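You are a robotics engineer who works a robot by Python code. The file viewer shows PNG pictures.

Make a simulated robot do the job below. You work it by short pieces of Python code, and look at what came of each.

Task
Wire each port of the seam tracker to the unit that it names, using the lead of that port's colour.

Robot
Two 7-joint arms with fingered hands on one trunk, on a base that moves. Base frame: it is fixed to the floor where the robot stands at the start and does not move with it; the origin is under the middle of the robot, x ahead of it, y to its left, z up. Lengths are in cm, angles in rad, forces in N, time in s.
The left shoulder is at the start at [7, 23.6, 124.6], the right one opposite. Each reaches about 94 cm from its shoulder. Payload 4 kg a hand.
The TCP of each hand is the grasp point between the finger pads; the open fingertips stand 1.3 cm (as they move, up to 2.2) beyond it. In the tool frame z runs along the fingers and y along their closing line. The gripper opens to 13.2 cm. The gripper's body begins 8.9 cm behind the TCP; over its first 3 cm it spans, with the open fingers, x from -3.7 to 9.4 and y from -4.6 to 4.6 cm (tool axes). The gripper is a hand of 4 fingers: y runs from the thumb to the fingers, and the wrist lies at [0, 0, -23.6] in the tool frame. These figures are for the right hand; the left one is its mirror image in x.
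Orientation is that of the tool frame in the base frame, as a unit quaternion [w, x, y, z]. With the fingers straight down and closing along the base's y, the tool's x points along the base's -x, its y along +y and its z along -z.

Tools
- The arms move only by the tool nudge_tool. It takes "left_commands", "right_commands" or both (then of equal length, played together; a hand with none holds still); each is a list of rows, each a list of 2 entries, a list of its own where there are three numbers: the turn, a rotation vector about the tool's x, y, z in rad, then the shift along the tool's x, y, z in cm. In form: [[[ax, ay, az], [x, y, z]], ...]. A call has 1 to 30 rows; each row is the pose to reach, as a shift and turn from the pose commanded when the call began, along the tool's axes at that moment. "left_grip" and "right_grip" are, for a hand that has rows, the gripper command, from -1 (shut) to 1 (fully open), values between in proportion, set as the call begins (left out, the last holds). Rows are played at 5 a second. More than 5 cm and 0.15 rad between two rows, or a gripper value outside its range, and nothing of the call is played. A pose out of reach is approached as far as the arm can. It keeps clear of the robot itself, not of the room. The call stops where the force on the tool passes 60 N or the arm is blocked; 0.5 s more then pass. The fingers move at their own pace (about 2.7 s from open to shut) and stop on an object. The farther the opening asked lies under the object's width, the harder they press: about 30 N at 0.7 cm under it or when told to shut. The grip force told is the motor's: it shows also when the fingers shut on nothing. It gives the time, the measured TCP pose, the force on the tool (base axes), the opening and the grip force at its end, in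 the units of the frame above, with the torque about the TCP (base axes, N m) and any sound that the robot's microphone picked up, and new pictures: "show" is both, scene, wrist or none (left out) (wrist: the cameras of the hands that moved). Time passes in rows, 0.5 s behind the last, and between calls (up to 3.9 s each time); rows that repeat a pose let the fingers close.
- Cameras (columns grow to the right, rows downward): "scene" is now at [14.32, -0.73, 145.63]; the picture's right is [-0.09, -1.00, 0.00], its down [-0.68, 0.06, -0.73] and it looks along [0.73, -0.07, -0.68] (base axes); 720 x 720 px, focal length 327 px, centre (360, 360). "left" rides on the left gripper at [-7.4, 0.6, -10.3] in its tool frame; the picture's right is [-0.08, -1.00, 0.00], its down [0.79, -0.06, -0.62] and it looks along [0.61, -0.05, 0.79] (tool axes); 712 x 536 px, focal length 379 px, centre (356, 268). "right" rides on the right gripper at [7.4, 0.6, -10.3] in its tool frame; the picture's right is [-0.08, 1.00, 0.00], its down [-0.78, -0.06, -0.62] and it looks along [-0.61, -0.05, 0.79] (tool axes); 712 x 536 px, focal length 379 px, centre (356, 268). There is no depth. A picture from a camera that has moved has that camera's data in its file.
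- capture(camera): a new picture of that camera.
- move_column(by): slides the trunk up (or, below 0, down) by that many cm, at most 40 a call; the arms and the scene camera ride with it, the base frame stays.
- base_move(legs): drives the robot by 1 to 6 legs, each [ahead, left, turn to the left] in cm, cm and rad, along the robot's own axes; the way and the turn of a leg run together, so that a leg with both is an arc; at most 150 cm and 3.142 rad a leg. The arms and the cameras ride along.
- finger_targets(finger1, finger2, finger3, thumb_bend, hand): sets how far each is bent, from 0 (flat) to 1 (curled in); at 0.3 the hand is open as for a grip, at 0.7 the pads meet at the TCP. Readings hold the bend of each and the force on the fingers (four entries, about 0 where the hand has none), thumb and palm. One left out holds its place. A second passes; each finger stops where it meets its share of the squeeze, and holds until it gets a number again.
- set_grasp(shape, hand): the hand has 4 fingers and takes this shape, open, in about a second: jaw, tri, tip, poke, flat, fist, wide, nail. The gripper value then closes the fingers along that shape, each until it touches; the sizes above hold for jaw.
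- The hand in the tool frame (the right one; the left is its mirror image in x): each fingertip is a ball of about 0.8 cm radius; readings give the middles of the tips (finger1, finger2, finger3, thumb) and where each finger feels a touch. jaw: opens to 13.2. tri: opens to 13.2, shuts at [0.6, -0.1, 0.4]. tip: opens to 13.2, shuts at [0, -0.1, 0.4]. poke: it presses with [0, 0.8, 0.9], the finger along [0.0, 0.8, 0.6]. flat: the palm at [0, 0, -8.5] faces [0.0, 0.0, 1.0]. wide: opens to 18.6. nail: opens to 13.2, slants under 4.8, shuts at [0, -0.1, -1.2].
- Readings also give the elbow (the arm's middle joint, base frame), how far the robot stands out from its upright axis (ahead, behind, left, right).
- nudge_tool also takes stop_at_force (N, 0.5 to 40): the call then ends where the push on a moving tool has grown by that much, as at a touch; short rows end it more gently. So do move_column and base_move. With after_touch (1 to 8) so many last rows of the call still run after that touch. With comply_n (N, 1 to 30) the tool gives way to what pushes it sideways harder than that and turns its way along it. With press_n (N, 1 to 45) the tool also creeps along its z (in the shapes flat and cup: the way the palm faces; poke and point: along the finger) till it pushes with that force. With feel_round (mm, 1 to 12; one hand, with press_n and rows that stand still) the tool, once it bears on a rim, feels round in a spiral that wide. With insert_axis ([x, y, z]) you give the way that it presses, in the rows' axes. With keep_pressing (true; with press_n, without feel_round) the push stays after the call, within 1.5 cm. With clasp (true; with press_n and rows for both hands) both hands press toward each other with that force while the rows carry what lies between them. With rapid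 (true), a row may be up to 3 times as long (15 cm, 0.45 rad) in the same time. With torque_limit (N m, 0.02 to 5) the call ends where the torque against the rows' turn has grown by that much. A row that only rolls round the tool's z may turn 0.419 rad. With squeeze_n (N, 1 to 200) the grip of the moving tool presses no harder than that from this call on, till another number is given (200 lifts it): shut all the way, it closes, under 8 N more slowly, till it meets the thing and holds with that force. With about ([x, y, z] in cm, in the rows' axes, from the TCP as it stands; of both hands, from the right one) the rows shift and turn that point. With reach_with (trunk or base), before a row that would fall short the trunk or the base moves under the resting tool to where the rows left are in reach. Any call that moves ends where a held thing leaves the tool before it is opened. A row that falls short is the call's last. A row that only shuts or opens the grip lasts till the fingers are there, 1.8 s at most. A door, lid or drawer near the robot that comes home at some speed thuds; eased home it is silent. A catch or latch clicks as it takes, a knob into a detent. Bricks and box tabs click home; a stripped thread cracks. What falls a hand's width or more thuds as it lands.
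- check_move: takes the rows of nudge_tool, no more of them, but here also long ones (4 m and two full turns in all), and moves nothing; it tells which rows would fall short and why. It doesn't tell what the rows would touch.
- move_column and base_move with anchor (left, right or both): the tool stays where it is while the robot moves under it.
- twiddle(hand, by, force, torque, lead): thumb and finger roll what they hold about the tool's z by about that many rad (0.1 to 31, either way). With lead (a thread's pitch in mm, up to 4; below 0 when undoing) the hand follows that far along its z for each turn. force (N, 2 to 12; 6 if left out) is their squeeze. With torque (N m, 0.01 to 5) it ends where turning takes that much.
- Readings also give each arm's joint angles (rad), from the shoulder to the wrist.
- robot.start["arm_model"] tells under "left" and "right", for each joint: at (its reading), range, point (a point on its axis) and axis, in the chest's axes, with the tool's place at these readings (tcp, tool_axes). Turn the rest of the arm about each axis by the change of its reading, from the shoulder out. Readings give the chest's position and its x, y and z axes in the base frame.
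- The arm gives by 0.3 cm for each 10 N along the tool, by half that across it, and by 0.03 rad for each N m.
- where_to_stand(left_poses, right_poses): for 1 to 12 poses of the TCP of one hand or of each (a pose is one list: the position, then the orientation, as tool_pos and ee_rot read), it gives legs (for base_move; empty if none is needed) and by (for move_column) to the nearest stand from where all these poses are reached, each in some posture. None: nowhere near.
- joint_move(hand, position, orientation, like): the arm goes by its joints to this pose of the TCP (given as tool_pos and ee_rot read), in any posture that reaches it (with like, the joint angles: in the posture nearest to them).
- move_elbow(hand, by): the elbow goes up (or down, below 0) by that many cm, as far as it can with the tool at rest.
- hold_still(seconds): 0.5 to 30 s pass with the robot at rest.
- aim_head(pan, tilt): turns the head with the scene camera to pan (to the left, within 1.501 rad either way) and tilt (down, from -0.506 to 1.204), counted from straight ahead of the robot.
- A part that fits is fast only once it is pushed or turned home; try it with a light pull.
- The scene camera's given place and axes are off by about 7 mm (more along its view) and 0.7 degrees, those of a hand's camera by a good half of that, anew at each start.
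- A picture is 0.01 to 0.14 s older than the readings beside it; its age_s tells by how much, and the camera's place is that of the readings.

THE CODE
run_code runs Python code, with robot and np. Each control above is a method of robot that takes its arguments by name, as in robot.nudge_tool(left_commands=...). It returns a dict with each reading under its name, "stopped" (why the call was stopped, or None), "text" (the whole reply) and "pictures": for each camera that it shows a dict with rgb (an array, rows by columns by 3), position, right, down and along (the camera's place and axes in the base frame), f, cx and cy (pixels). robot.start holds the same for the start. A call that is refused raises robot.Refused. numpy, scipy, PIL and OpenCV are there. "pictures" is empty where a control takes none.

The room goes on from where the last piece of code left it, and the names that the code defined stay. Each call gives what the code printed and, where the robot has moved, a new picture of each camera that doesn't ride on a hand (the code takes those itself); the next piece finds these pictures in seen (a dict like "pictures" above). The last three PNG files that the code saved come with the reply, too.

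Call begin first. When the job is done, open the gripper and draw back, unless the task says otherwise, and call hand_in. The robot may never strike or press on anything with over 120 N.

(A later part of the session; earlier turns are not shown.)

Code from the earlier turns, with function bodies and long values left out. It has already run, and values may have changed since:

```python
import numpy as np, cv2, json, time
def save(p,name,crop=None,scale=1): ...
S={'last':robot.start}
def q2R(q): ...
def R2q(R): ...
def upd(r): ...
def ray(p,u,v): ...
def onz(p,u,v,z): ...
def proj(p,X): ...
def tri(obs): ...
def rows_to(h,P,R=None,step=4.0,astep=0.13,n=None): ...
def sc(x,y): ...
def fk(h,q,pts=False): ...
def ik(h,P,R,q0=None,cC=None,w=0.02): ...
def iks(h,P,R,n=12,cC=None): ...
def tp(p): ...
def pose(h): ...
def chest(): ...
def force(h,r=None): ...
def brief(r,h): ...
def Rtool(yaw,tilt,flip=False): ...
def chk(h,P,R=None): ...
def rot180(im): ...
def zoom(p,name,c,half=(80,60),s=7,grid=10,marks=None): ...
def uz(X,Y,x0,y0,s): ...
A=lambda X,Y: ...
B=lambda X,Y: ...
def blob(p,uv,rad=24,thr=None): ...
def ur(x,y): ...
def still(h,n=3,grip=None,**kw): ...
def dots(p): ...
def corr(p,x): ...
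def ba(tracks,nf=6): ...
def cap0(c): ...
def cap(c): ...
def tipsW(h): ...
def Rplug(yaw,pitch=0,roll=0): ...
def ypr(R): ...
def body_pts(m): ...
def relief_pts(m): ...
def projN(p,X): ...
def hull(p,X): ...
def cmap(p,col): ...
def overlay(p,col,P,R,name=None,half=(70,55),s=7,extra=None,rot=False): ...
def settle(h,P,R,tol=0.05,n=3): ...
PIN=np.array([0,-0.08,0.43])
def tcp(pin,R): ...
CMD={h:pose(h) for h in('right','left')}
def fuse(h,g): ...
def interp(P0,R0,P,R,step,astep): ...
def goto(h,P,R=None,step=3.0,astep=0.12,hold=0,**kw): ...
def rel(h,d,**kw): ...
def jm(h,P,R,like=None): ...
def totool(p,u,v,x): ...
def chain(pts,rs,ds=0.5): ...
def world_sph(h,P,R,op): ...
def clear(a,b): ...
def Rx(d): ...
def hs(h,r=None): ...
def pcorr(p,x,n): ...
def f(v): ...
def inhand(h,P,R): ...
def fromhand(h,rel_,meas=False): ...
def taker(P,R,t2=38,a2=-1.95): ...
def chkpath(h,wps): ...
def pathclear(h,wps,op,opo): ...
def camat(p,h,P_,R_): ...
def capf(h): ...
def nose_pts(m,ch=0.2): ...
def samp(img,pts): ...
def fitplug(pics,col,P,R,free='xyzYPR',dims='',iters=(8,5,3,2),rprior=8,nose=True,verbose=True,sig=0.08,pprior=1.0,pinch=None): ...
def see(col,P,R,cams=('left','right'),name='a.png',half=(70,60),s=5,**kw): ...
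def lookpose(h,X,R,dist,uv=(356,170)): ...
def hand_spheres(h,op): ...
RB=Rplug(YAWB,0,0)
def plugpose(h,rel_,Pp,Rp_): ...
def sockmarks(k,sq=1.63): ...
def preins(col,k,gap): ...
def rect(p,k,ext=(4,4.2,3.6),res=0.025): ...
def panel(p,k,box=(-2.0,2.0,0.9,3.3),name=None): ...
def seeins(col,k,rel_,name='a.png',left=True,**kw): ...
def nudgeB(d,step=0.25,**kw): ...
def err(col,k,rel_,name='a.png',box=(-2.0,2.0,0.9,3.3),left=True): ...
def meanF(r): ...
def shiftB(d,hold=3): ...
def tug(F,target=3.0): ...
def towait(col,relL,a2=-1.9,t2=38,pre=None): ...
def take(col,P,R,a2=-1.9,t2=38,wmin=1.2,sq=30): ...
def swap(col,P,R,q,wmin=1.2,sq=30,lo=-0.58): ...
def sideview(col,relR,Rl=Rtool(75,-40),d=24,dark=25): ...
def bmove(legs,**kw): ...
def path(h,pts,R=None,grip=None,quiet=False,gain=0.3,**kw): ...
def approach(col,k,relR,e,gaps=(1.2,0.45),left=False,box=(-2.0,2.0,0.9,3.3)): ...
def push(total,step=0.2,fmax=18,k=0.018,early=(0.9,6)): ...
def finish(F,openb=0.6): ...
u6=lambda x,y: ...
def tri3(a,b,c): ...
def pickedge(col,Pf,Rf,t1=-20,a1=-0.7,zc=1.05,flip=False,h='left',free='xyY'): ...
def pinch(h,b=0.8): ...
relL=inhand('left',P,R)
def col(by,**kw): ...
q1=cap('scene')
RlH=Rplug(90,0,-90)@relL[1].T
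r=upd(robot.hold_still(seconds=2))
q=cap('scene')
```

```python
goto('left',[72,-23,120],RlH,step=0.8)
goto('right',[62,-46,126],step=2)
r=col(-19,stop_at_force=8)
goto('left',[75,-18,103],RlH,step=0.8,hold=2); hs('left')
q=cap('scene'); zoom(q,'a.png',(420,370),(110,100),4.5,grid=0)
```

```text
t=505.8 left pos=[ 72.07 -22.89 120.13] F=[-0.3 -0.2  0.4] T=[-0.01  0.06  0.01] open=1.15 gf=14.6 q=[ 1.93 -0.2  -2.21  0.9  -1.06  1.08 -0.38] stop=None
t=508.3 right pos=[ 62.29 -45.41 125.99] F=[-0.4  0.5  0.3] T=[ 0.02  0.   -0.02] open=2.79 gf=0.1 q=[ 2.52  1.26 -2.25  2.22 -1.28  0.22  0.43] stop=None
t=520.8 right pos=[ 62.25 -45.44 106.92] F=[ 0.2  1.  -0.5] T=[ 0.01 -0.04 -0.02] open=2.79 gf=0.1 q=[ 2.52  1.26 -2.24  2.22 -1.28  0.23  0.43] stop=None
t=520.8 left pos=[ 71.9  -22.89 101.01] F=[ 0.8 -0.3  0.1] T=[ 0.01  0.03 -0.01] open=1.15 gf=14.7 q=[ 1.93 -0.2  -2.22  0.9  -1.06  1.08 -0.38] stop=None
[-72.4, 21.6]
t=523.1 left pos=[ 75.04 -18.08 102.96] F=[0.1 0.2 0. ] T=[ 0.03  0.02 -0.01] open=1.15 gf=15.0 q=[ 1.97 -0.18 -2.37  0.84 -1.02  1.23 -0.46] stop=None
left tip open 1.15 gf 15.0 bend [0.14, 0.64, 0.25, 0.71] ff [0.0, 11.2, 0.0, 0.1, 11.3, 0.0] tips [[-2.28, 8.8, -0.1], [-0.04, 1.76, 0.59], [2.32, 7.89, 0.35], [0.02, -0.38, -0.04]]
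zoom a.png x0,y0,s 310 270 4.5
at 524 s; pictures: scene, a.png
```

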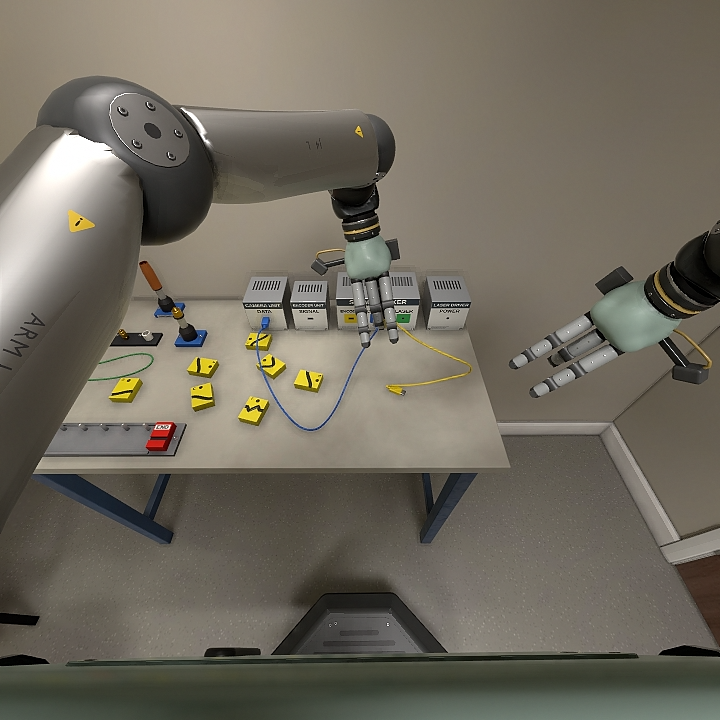

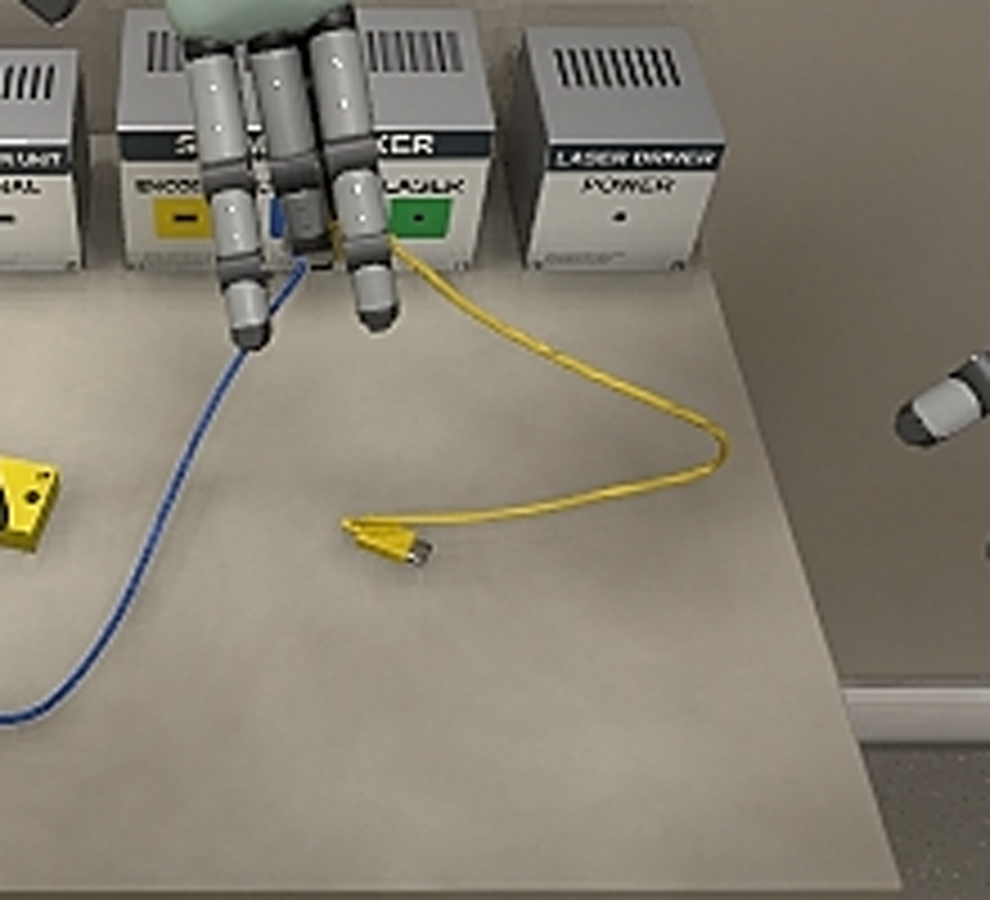

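```python
P,R=towait('yellow',relL,a2=-1.95)
print('left pinch in plug frame',(tipsW('left')[[1,3]]-P)@R)
```

```text
clearance, lowest z [(16.37, 105.2), (14.0, 101.1), (3.59, 91.2)]
9 every row is in reach
t=526.7 right pos=[ 63.01 -43.22 108.98] F=[-0.9  0.  -0.4] T=[ 0.02 -0.02 -0.02] open=2.79 gf=0.0 q=[ 2.5   1.17 -2.24  2.07 -1.23  0.46 -0.12] stop=None
t=529.1 right pos=[ 63.06 -35.25 109.11] F=[ 0.7  0.8 -0.7] T=[-0.01  0.02 -0.01] open=2.79 gf=0.1 q=[ 2.33  1.59 -2.17  2.39 -0.76  0.13 -0.9 ] stop=None
t=531.2 right pos=[ 66.77 -25.21 102.2 ] F=[ 0.  -0.1 -0.2] T=[-0.03  0.02  0.  ] open=2.79 gf=0.1 q=[ 1.21  1.17 -2.15  2.3   0.85 -0.2  -2.27] stop=None
yellow P [ 74.251 -17.505 102.5  ] ypr [ 90.7  -0.9 -90.5] sd [0.07 0.11 0.07 0.61 0.93 1.07] n 137 med 0.47 T [[-0.02, 0.02, -0.06], [0.01, -0.02, 0.07]] {}
t=534.6 right pos=[ 71.28 -21.93 102.55] F=[ 0.4 -0.1 -0.3] T=[ 0.03  0.01 -0.05] open=2.79 gf=0.1 q=[ 1.26  1.03 -2.1   2.18  0.8  -0.29 -2.18] stop=None
yellow P [ 74.17  -17.488 102.485] ypr [ 90.2   0.  -90.5] sd [0.07 0.1  0.07 0.61 1.05 1.09] n 120 med 0.32 T [[0.06, -0.0, -0.06], [-0.07, 0.01, 0.06]] {}
left pinch in plug frame [[-0.539 -0.409  0.986]
 [-0.635 -0.379 -1.244]]
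at 535 s; pictures: scene, a.png
```

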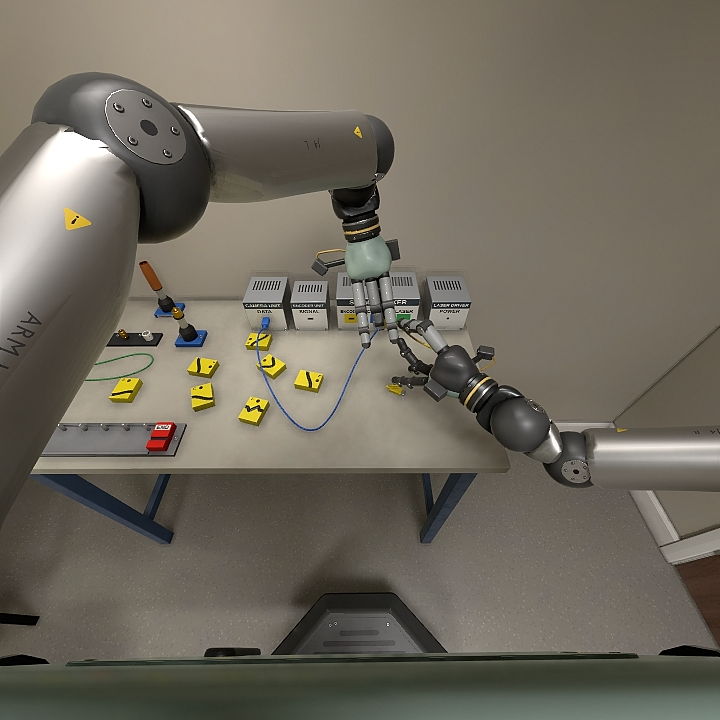

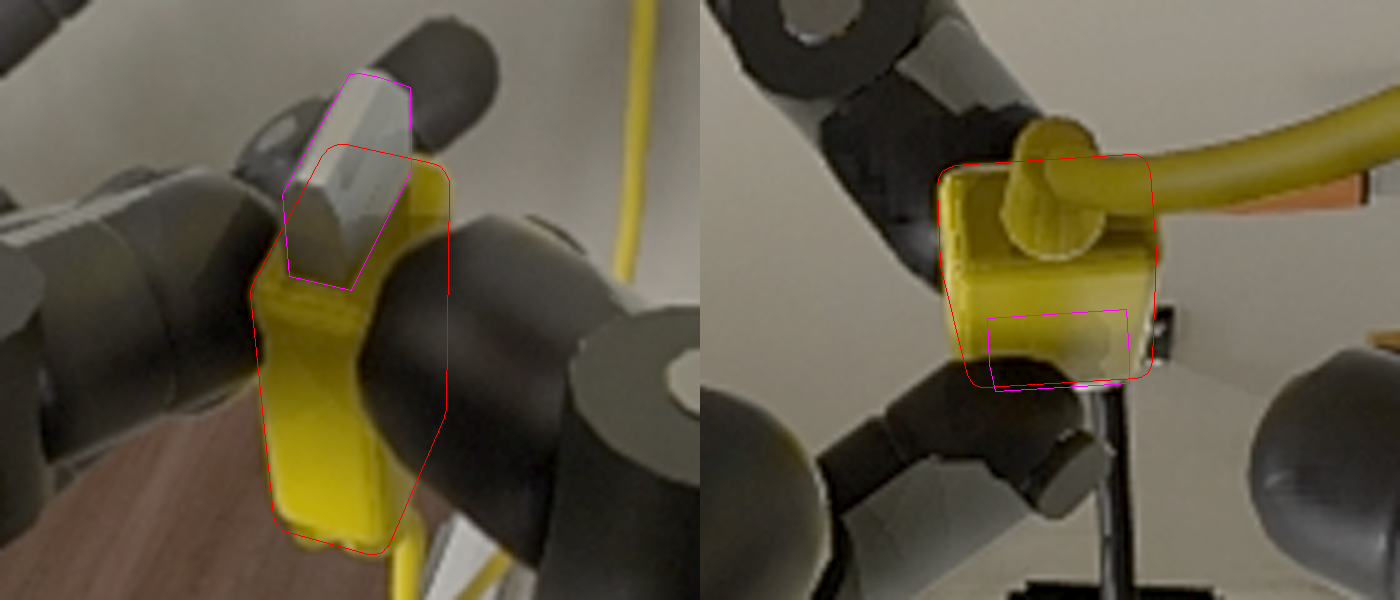

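```python
def take(col,P,R,a2=-1.9,t2=38):
    P2,R2=taker(P,R,t2,a2)
    out=pathclear('right',[(P2-2.5*R2[:,2],R2),(P2,R2)],2.8,1.0)
    goto('right',P2-2.5*R2[:,2],R2,step=1)
    r=goto('right',P2,R2,step=0.4,stop_at_force=3); hs('left'); hs('right')
    P,R,ps=see(col,P,R,half=(90,70),s=4,free='xyzYR',pprior=0.3,rprior=3)
    Pr=P+S['T'][1]; q=R.T@(CMD['right'][0]+CMD['right'][1]@PIN-Pr); print('pinch in plug frame',q)
    return P,R,q
P,R,q=take('yellow',P,R,a2=-1.95)
```

```text
clearance, lowest z [(1.44, 91.3), (0.2, 91.3)]
t=535.3 right pos=[ 71.9  -21.19 102.44] F=[-0.1  0.2  0.5] T=[-0.02 -0.01  0.  ] open=2.79 gf=0.1 q=[ 1.25  1.   -2.09  2.16  0.81 -0.29 -2.16] stop=None
t=537.3 right pos=[ 73.85 -19.85 102.32] F=[-0.3  0.2  0.5] T=[ 0.03 -0.   -0.01] open=2.79 gf=0.1 q=[ 1.25  0.94 -2.05  2.1   0.79 -0.33 -2.13] stop=None
left tip open 1.15 gf 15.1 bend [0.14, 0.64, 0.25, 0.71] ff [0.0, 11.3, 0.1, 0.1, 11.1, 0.0] tips [[-2.28, 8.8, -0.1], [-0.04, 1.76, 0.59], [2.32, 7.89, 0.35], [0.02, -0.38, -0.04]]
right tip open 2.79 gf 0.1 bend [0.01, 0.62, 0.01, 0.62] ff [0.0, 0.0, 0.0, 0.0, 0.0, 0.0] tips [[2.21, 10.29, -1.3], [0.05, 2.13, 0.47], [-2.3, 10.32, -1.12], [0.07, -2.37, 0.45]]
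yellow P [ 74.173 -17.45  102.482] ypr [ 91.1   0.  -91.3] sd [0.06 0.1  0.07 0.64 1.18] n 109 med 0.56 T [[0.06, -0.01, -0.05], [-0.06, 0.02, 0.05]] {}
pinch in plug frame [-2.049  0.073 -0.031]
at 537 s; pictures: scene, a.png
```

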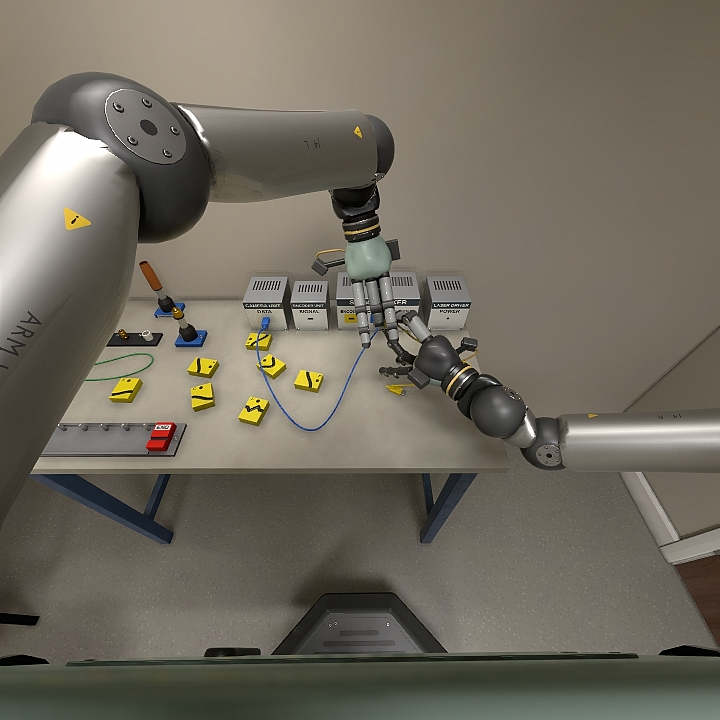

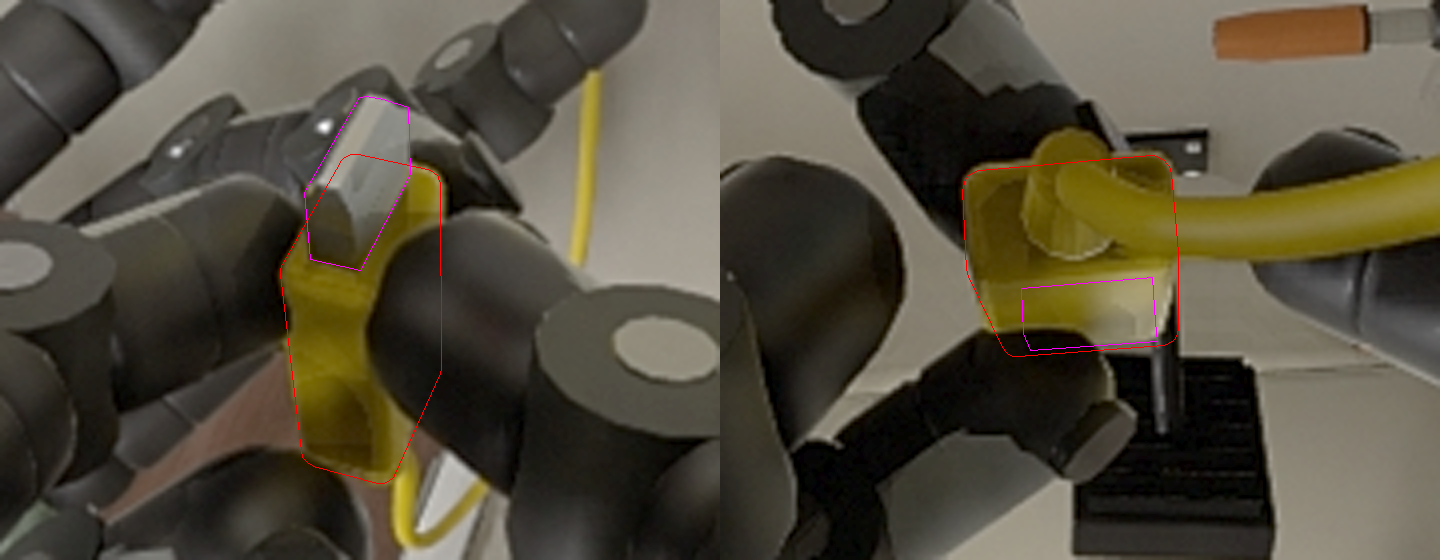

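```python
goto('right',CMD['right'][0]+R@[0.1,0,0],quiet=True,gain=0)
relR=swap('yellow',P,R,q,wmin=1.1,sq=30,lo=-0.58)
```

```text
right tip open 1.42 gf 29.9 bend [0.21, 0.67, 0.26, 0.66] ff [0.0, 26.6, 0.1, 0.1, 26.8, 0.1] tips [[2.36, 8.33, 0.19], [0.01, 1.28, 0.35], [-2.26, 7.8, 0.44], [0.03, -1.46, 0.36]]
t=541.1 right pos=[ 73.9  -19.63 102.41] F=[ 2.4  1.3 -0.1] T=[ 0.03  0.06 -0.03] open=1.42 gf=29.9 q=[ 1.25  0.94 -2.05  2.1   0.79 -0.33 -2.13] stop=None
t=541.1 left pos=[ 75.01 -18.09 102.91] F=[-2.8 -1.  -0.5] T=[ 0.    0.   -0.01] open=1.11 gf=15.0 q=[ 1.98 -0.18 -2.37  0.86 -0.99  1.22 -0.44] stop=None
left tip open 2.83 gf 0.1 bend [0.01, 0.61, 0.04, 0.61] ff [0.0, 0.0, 0.1, 0.1, 0.0, 0.0] tips [[-2.37, 10.19, -1.18], [-0.03, 2.2, 0.54], [2.33, 9.95, -0.82], [0.0, -2.31, 0.29]]
right tip open 1.42 gf 30.0 bend [0.21, 0.67, 0.26, 0.66] ff [0.0, 27.1, 0.1, 0.0, 26.9, 0.1] tips [[2.36, 8.33, 0.19], [0.01, 1.28, 0.35], [-2.26, 7.8, 0.44], [0.04, -1.38, 0.22]]
t=545.5 left pos=[ 76.   -17.51 105.89] F=[ 0.2 -0.7  0.4] T=[ 0.04 -0.    0.01] open=2.81 gf=0.0 q=[ 2.01 -0.21 -2.45  0.79 -0.98  1.34 -0.46] stop=None
yellow P [ 74.067 -17.487 102.526] ypr [ 89.4   1.  -92.2] sd [0.07 0.12 0.1  0.6  1.41 1.08] n 85 med 0.24 T [[0.01, -0.01, -0.01], [-0.02, 0.01, 0.02]] {}
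right tip open 1.42 gf 30.6 bend [0.21, 0.67, 0.26, 0.66] ff [0.2, 27.1, 0.0, 0.1, 27.0, 0.0] tips [[2.36, 8.33, 0.19], [0.01, 1.28, 0.35], [-2.26, 7.8, 0.44], [0.04, -1.38, 0.22]]
at 545 s; pictures: scene, b.png
```

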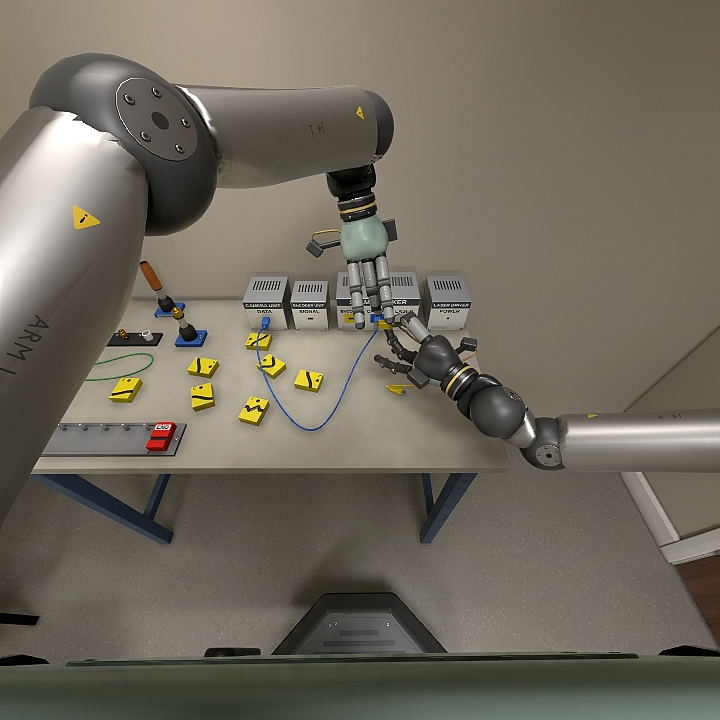

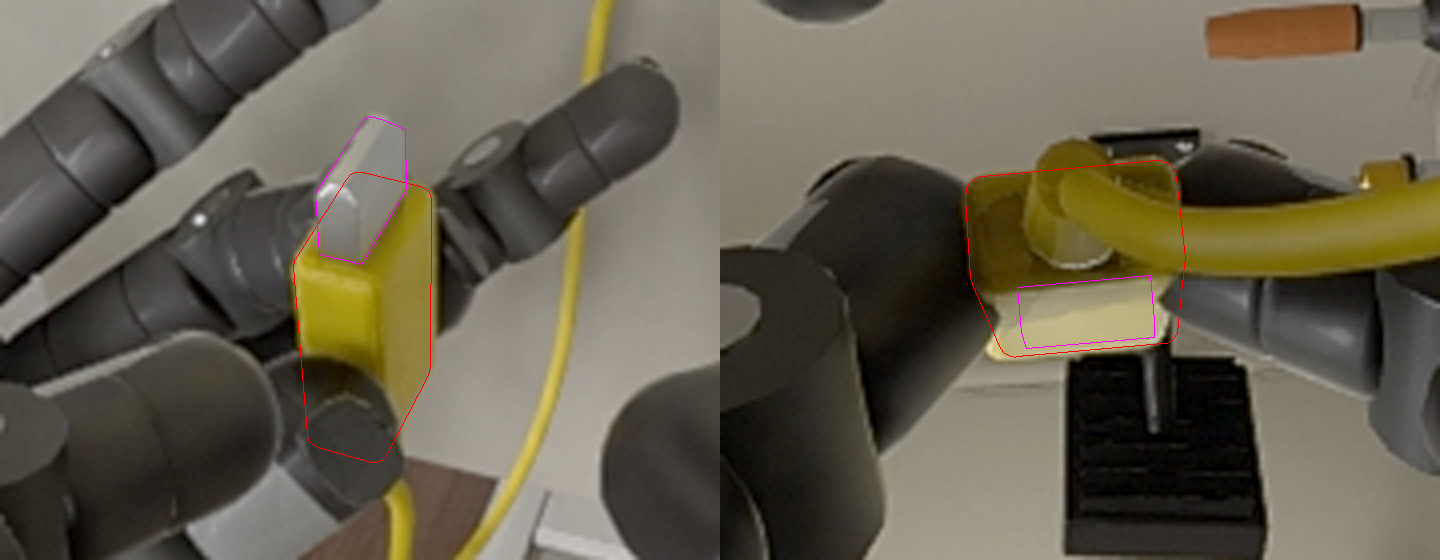

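```python
goto('left',[73,0,112],Rtool(90,-20),step=2)
r=upd(robot.set_grasp(shape='fist',hand='left'))
wps=[([75,-22,103],Rplug(90,0,-45)@Rtool(0,38)),([77,-22,102],Rtool(70,38)),([81,-20,100],Rtool(0,38))]
out=pathclear('right',wps,1.4,'fist'); chkpath('right',wps)
for P_,R_ in wps:
    r=goto('right',P_,R_,step=2,astep=0.08); assert not r['stopped']
relR,ps=sideview('yellow',relR)
save(np.hstack([rot180(ps[0]['rgb']),rot180(ps[1]['rgb'])]),'b.png')
```

```text
t=548.5 left pos=[ 72.79   0.04 111.98] F=[0.5 0.7 0.1] T=[-0.   -0.04  0.  ] open=2.81 gf=0.1 q=[ 2.23  0.58 -2.09  1.59 -1.08  0.72 -0.45] stop=None
clearance, lowest z [(18.03, 91.4), (16.19, 94.9), (11.84, 97.4)]
11 every row is in reach
t=552.7 right pos=[ 74.85 -22.08 103.18] F=[-0.4 -0.9  0. ] T=[-0.01 -0.    0.  ] open=1.42 gf=30.0 q=[ 1.74  1.01 -1.93  2.1  -0.36 -0.22 -0.92] stop=None
t=555.9 right pos=[ 77.06 -22.03 101.88] F=[-0.4  0.  -0.4] T=[ 0.01  0.04 -0.02] open=1.42 gf=30.0 q=[ 1.78  0.78 -1.82  1.71 -0.78  0.28 -0.16] stop=None
t=559.8 right pos=[ 81.04 -19.99  99.94] F=[-0.4  0.1 -0.2] T=[-0.    0.01  0.  ] open=1.42 gf=30.0 q=[ 1.75  0.39 -1.78  1.74 -1.25 -0.51  1.32] stop=None
clearance, lowest z [(3.1, 106.8)]
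3 every row is in reach
t=563.4 left pos=[ 85.48 -12.44 108.85] F=[-0.4 -0.8  0. ] T=[0.04 0.01 0.03] open=0.0 gf=0.0 q=[ 1.86  0.09 -2.24  0.66 -0.72  1.29 -0.7 ] stop=None
yellow P [ 83.209 -20.151  99.696] ypr [-2.5  0.8 -3. ] sd [0.08 0.07 0.06 0.79 0.53 0.95] n 116 med 0.24 T [[-0.04, 0.04, -0.06], [0.04, -0.05, 0.06]] {}
[-1.621 -0.195  1.554] [-2.469  0.743 -2.925]
at 563 s; pictures: scene, a.png, b.png
```

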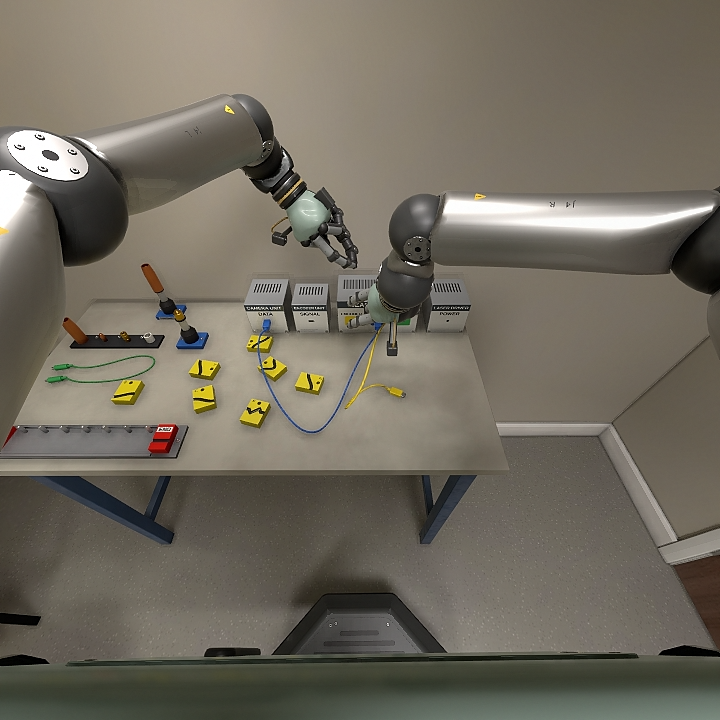

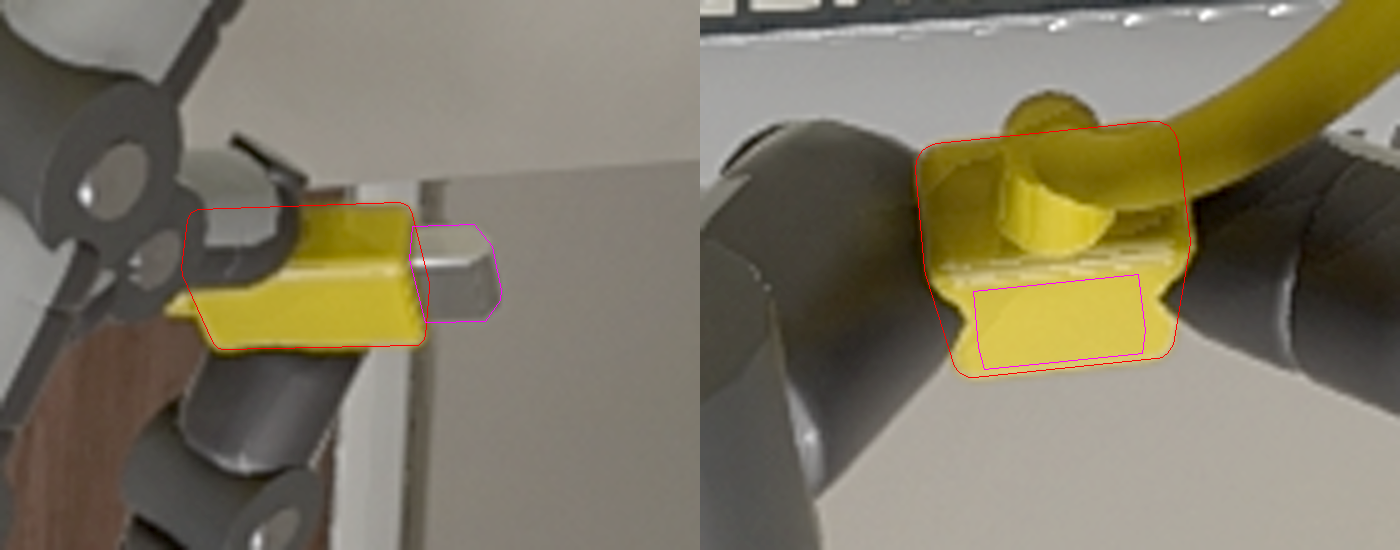

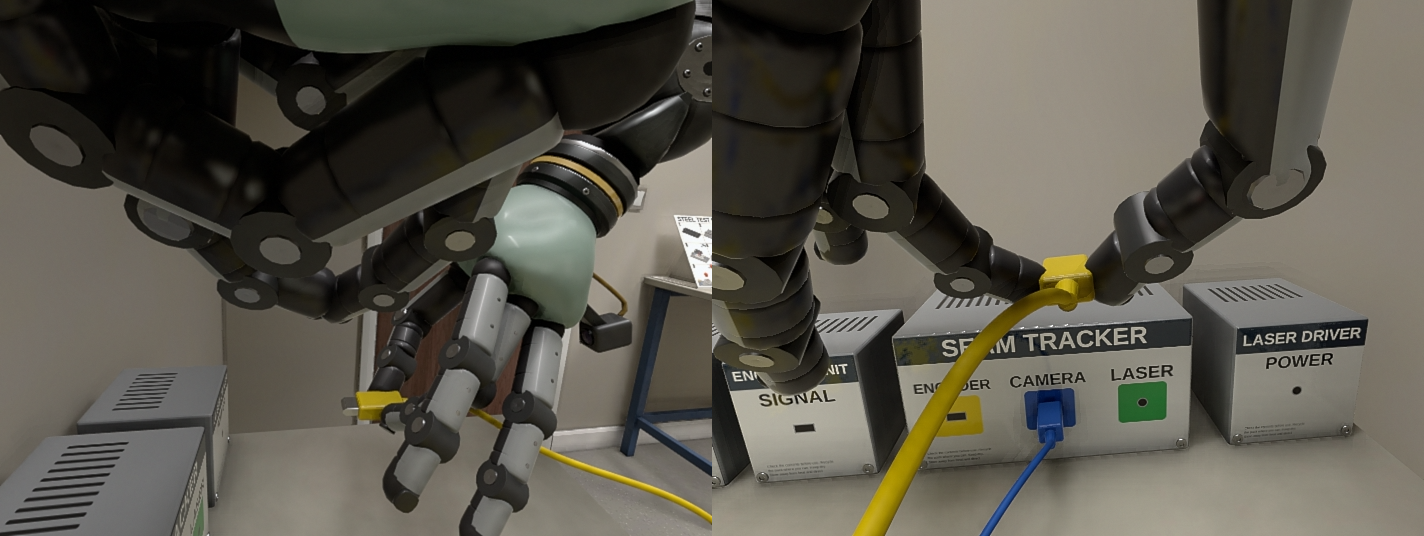

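```python
goto('left',[68,10,114],Rtool(90,-20),step=2.5)
T,Rh=plugpose('right',relR,preins('yellow','enc',4)+[0,0,7],RB)
goto('right',T,Rh,step=1.2)
T,Rh=plugpose('right',relR,preins('yellow','enc',3),RB)
goto('right',T,Rh,step=1,hold=1,stop_at_force=4)
r=upd(robot.finger_targets(hand='right',finger1=0,finger3=0)); hs('right')
pR=capf('right'); save(rot180(pR['rgb']),'b.png',scale=1.4)
e=err('yellow','enc',relR,left=False)
```

```text
t=566.9 left pos=[ 67.89  10.01 114.18] F=[-0.5  0.8  0.7] T=[-0.02  0.01  0.01] open=0.0 gf=0.0 q=[ 2.35  0.85 -2.12  1.75 -1.24  0.72 -0.62] stop=None
t=570.1 right pos=[ 86.62 -11.89  93.83] F=[-0.6  0.7 -0.1] T=[0.   0.   0.02] open=1.48 gf=29.9 q=[ 1.63  0.16 -1.83  1.35 -1.02 -0.47  1.13] stop=None
t=573.3 right pos=[ 87.57 -11.84  86.79] F=[-0.2  0.3 -0.7] T=[-0.    0.02  0.  ] open=1.49 gf=29.8 q=[ 1.52  0.12 -1.89  1.23 -0.87 -0.5   1.03] stop=None
right fingers open 10.67 gf 27.6 bend [0.0, 0.68, 0.01, 0.66] ff [0.0, 27.5, 0.0, 0.1, 27.5, 0.1] tips [[2.32, 10.47, -1.36], [0.01, 1.28, 0.35], [-2.28, 10.32, -1.28], [-0.01, -1.49, 0.25]]
panel enc shift [-0.001 -0.15  -0.   ] score 0.97
nose tip - socket (in,left,up) [-3.01  0.16 -0.  ] ypr [-0.1 -0.  -0.1]
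at 574 s; pictures: scene, b.png, a.png
```

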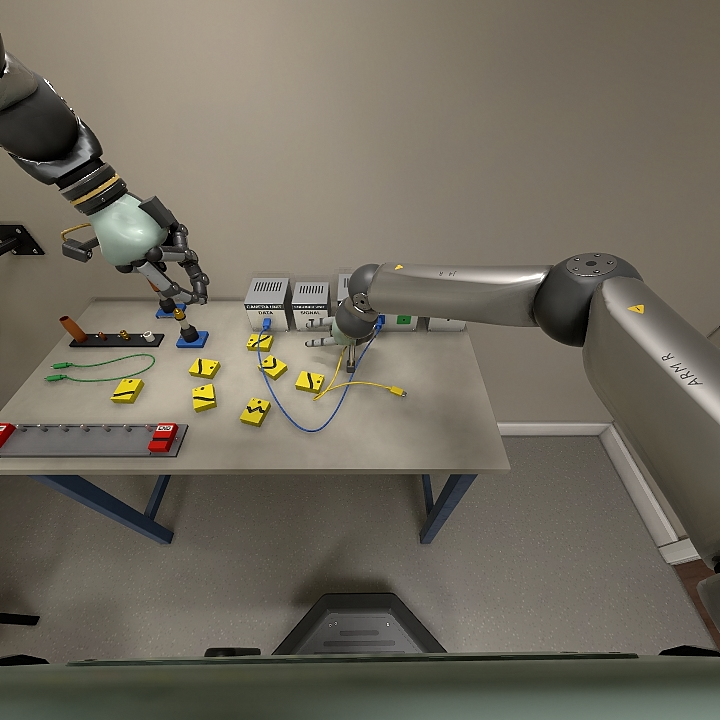

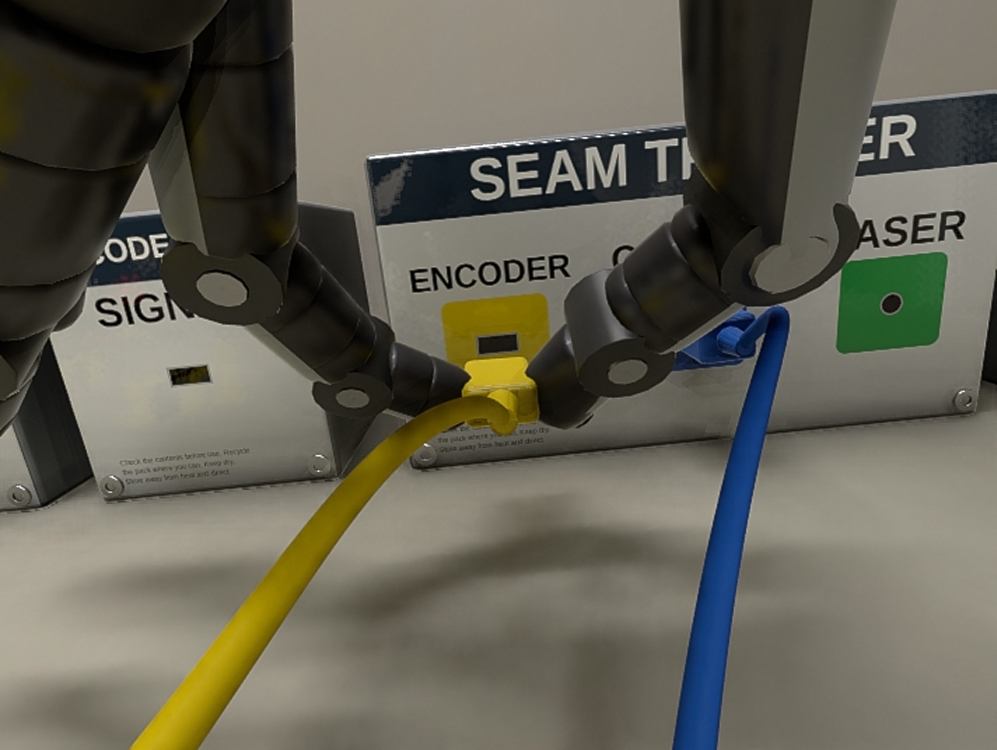

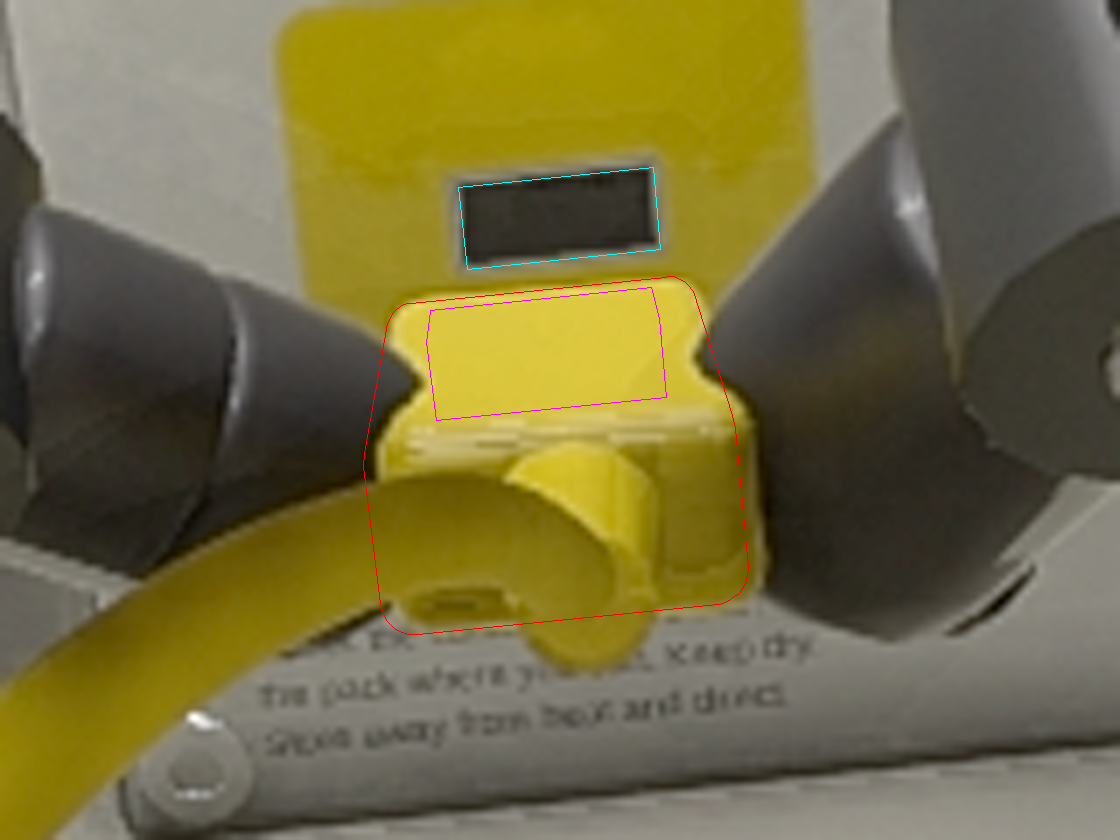

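```python
relR=(relR[0]+[0,-0.01,0],relR[1]@Rplug(1.3,0,0))
T,Rh=plugpose('right',relR,preins('yellow','enc',2.2)+[0,-0.15,0],RB)
goto('right',T,Rh,step=0.5,hold=1,gain=0)
e=err('yellow','enc',relR,left=False)
e=approach('yellow','enc',relR,e)
```

```text
t=575.0 right pos=[ 88.32 -12.03  86.92] F=[-0.2  0.2 -0.6] T=[-0.01 -0.01  0.02] open=10.66 gf=27.6 q=[ 1.51  0.11 -1.89  1.19 -0.88 -0.49  1.02] stop=None
panel enc shift [-0.002 -0.2    0.05 ] score 0.97
nose tip - socket (in,left,up) [-2.2   0.05 -0.05] ypr [ 0. -0. -0.]
t=576.2 right pos=[ 89.31 -12.22  86.93] F=[-0.6  0.4 -0.3] T=[ 0.03  0.01 -0.01] open=10.66 gf=28.1 q=[ 1.51  0.09 -1.89  1.14 -0.86 -0.46  0.99] stop=None
panel enc shift [-0.002 -0.2    0.025] score 0.98
nose tip - socket (in,left,up) [-1.2   0.    0.02] ypr [ 0. -0. -0.]
t=577.0 right pos=[ 90.29 -12.16  86.83] F=[-0.3 -0.4 -0.4] T=[-0.03 -0.02  0.  ] open=10.66 gf=27.2 q=[ 1.5   0.08 -1.89  1.09 -0.85 -0.45  0.97] stop=None
panel enc shift [-0.002 -0.25   0.05 ] score 0.97
nose tip - socket (in,left,up) [-0.45  0.05 -0.02] ypr [ 0. -0. -0.]
t=577.7 right pos=[ 90.17 -12.14  86.87] F=[-0.2  0.9 -0.6] T=[ 0.01 -0.04  0.  ] open=10.66 gf=27.7 q=[ 1.5   0.08 -1.89  1.1  -0.85 -0.44  0.97] stop=None
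panel enc shift [-0.002 -0.175 -0.   ] score 0.96
nose tip - socket (in,left,up) [-0.4  -0.07  0.05] ypr [ 0. -0. -0.]
at 578 s; pictures: scene, a.png
```

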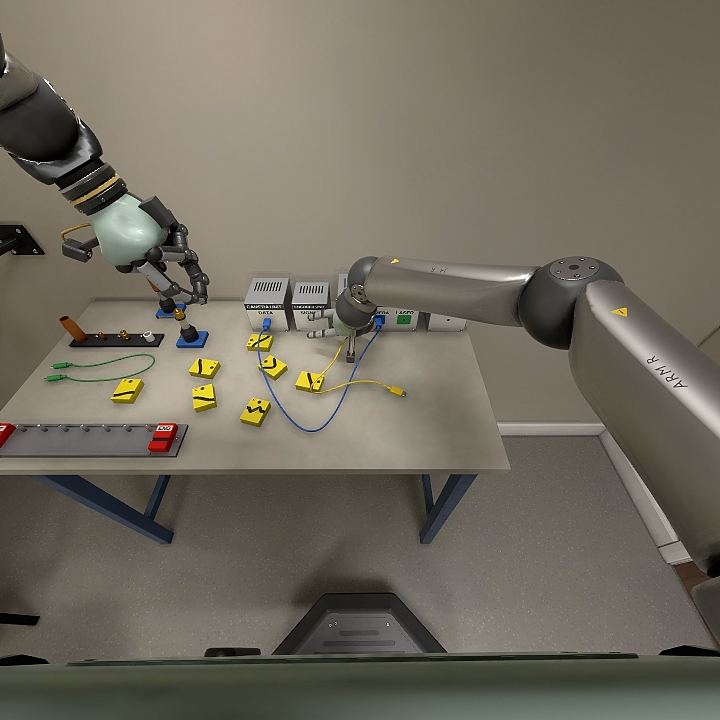

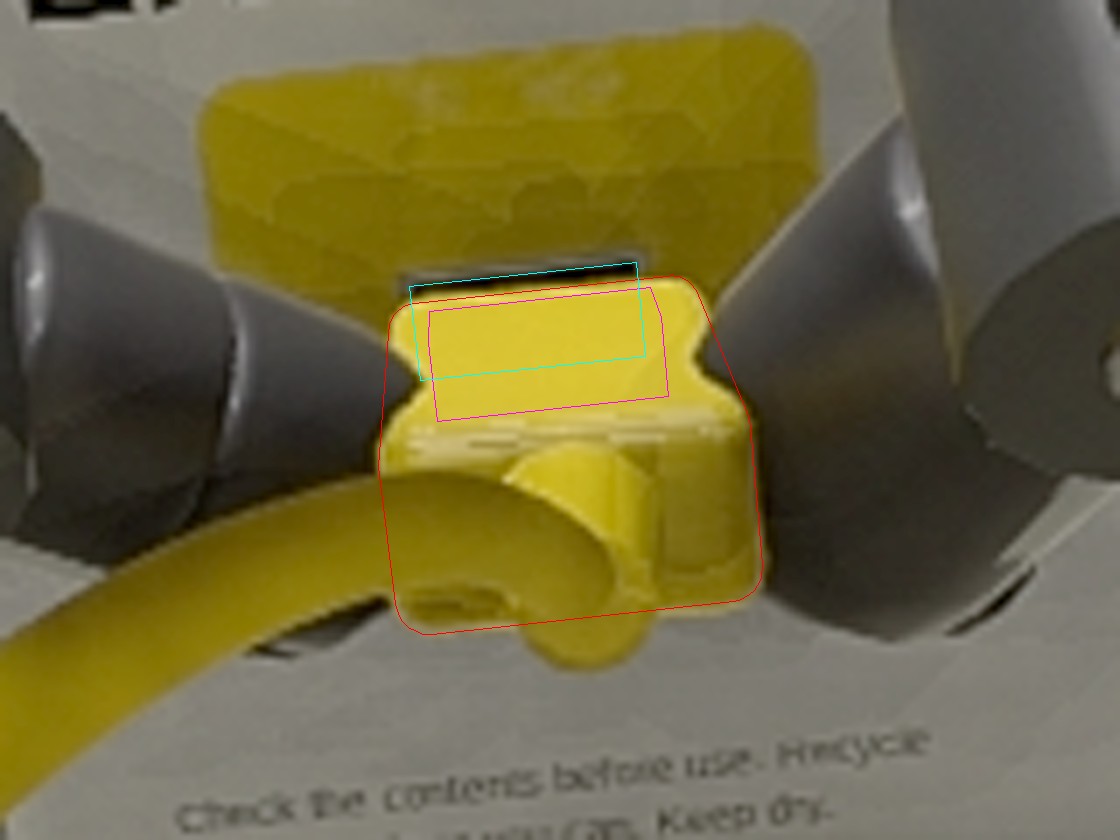

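```python
F,snap=push(2.4,early=(1.05,6))
e=err('yellow','enc',relR,left=False)
```

```text
0.2 pos [ 90.39 -12.23  86.98] F [ 0.1  0.2 -0.1] ff [0.1, 27.5, 0.0, 0.1, 27.5, 0.0] None
0.4 pos [ 90.56 -12.13  86.83] F [ 0.  -0.1  0.2] ff [0.0, 27.5, 0.1, 0.1, 27.5, 0.0] None
0.6 pos [ 90.91 -12.13  86.81] F [-1.1 -0.  -0.2] ff [0.0, 27.7, 0.0, 0.0, 27.8, 0.1] None
0.8 pos [ 90.85 -12.14  86.86] F [-2.6 -0.3 -0. ] ff [0.0, 27.9, 0.0, 0.0, 28.1, 0.0] None
1.0 pos [ 90.96 -12.05  86.85] F [-4.6 -0.7  0.5] ff [0.1, 28.1, 0.0, 0.0, 28.6, 0.0] None
1.2 pos [ 91.04 -12.11  86.96] F [-6.8 -0.5  0. ] ff [0.0, 28.5, 0.0, 0.0, 28.9, 0.0] None
1.4 pos [ 91.16 -12.12  86.81] F [-9.  -0.7  0.3] ff [0.0, 28.9, 0.1, 0.0, 29.5, 0.0] None
1.6 pos [ 91.25 -12.13  86.93] F [-11.1  -1.1   0.8] ff [0.1, 29.3, 0.0, 0.1, 30.2, 0.0] None
  >> heard: snap
1.8 pos [ 91.56 -12.04  86.8 ] F [-9.2 -0.8  0.5] ff [0.0, 29.3, 0.0, 0.0, 30.1, 0.0] None
2.0 pos [ 91.67 -12.05  86.9 ] F [-10.1  -0.3   0.3] ff [0.0, 29.5, 0.0, 0.1, 30.1, 0.0] None
2.2 pos [ 91.7  -12.07  86.89] F [-13.8  -0.3   0.6] ff [0.0, 30.4, 0.1, 0.0, 30.4, 0.1] None
panel enc shift [-0.003 -0.35   0.175] score 0.65
nose tip - socket (in,left,up) [ 1.8   0.02 -0.08] ypr [ 0. -0. -0.]
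at 590 s; pictures: scene, a.png
```

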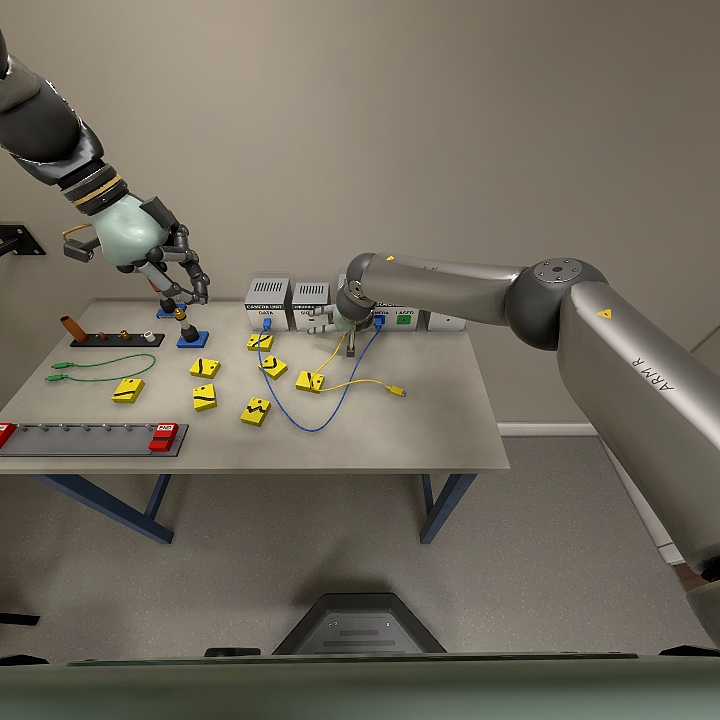

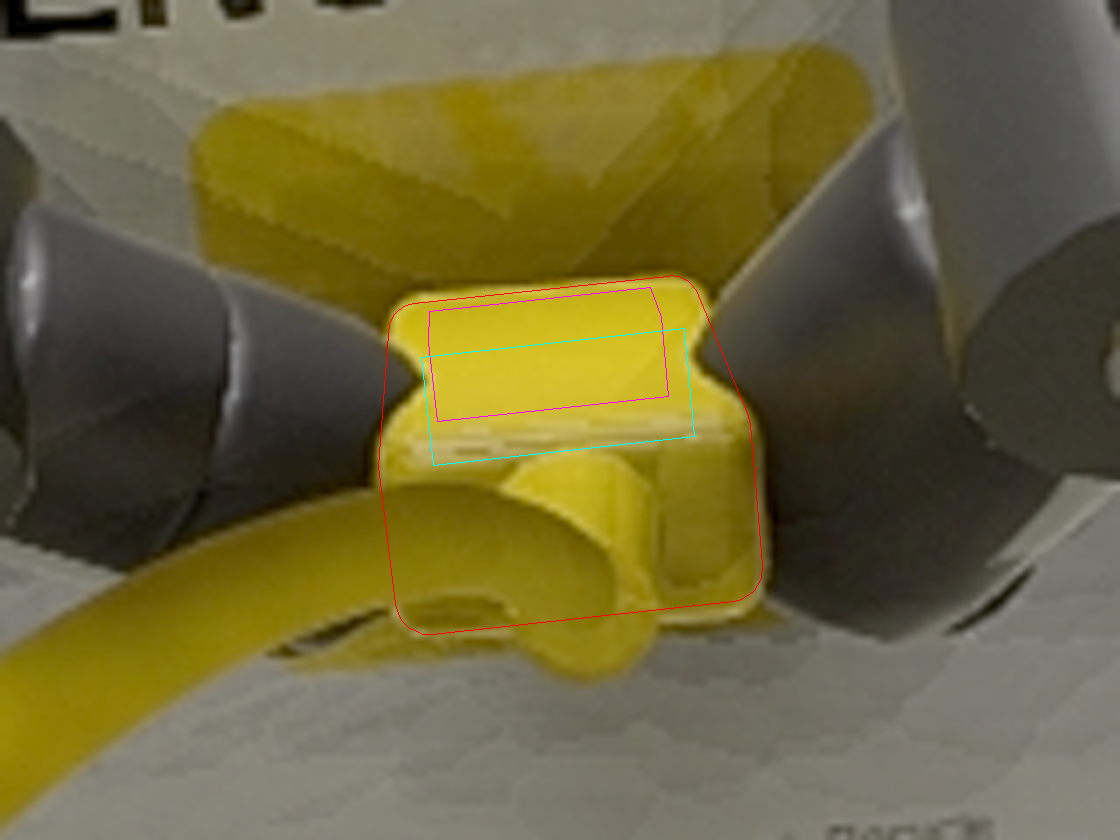

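```python
F=shiftB([0.1,0,0])
p=finish(F)
goto('right',[78,-22,98],Rtool(0,15))
r=upd(robot.set_grasp(shape='tip',hand='right')); still('right',6,-0.3)
goto('right',[71,-24,91],Rtool(0,0),hold=1)
g1=capf('right'); save(rot180(g1['rgb']),'a.png',scale=1.5)
```

```text
pos [ 91.9  -11.99  86.97] F [-16.5  -0.5   0.8] None
pos [ 91.86 -12.    86.98] F [-10.8   0.4   0.3] None
pos [ 91.74 -12.04  86.91] F [-5.9  0.1 -0.6] None
pos [ 91.71 -12.06  86.93] F [-1.7  1.2 -1.5] None
pos [ 91.69 -12.06  86.92] F [ 0.7  2.8 -0.6] None
pos [ 91.58 -12.13  86.92] F [ 3.2  3.2 -0.5] None
pos [ 91.59 -12.13  86.93] F [ 1.7  3.  -0.8] None
pos [ 91.63 -12.12  86.95] F [-4.5  2.8 -1.5] None
right fingers open 11.85 gf 0.0 bend [0.0, 0.6, 0.01, 0.59] ff [0.0, 0.1, 0.0, 0.1, 0.0, 0.0] tips [[2.32, 10.47, -1.36], [0.0, 2.49, 0.59], [-2.28, 10.32, -1.28], [0.0, -2.75, 0.31]]
t=600.3 right pos=[ 90.26 -12.11  90.88] F=[-0.8  0.8  0.3] T=[-0.01  0.01  0.  ] open=11.81 gf=0.0 q=[ 1.57  0.1  -1.85  1.14 -0.93 -0.43  1.  ] stop=None
t=602.5 right pos=[ 86.45 -14.24  95.  ] F=[-0.1 -0.1  0.5] T=[-0.04  0.    0.01] open=11.8 gf=0.1 q=[ 1.65  0.22 -1.81  1.41 -1.05 -0.48  1.14] stop=None
t=604.1 right pos=[ 77.89 -22.01  97.91] F=[ 0.2 -0.5 -0.1] T=[-0.03  0.   -0.01] open=11.8 gf=0.2 q=[ 1.83  0.35 -1.85  1.54 -1.29  0.    1.19] stop=None
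t=608.9 right pos=[ 70.91 -24.05  90.87] F=[-0.6  0.4 -0.2] T=[ 0.04 -0.03  0.01] open=4.59 gf=0.1 q=[ 1.79  0.36 -2.    1.57 -1.22  0.2   1.21] stop=None
at 609 s; pictures: scene, b.png, a.png
```

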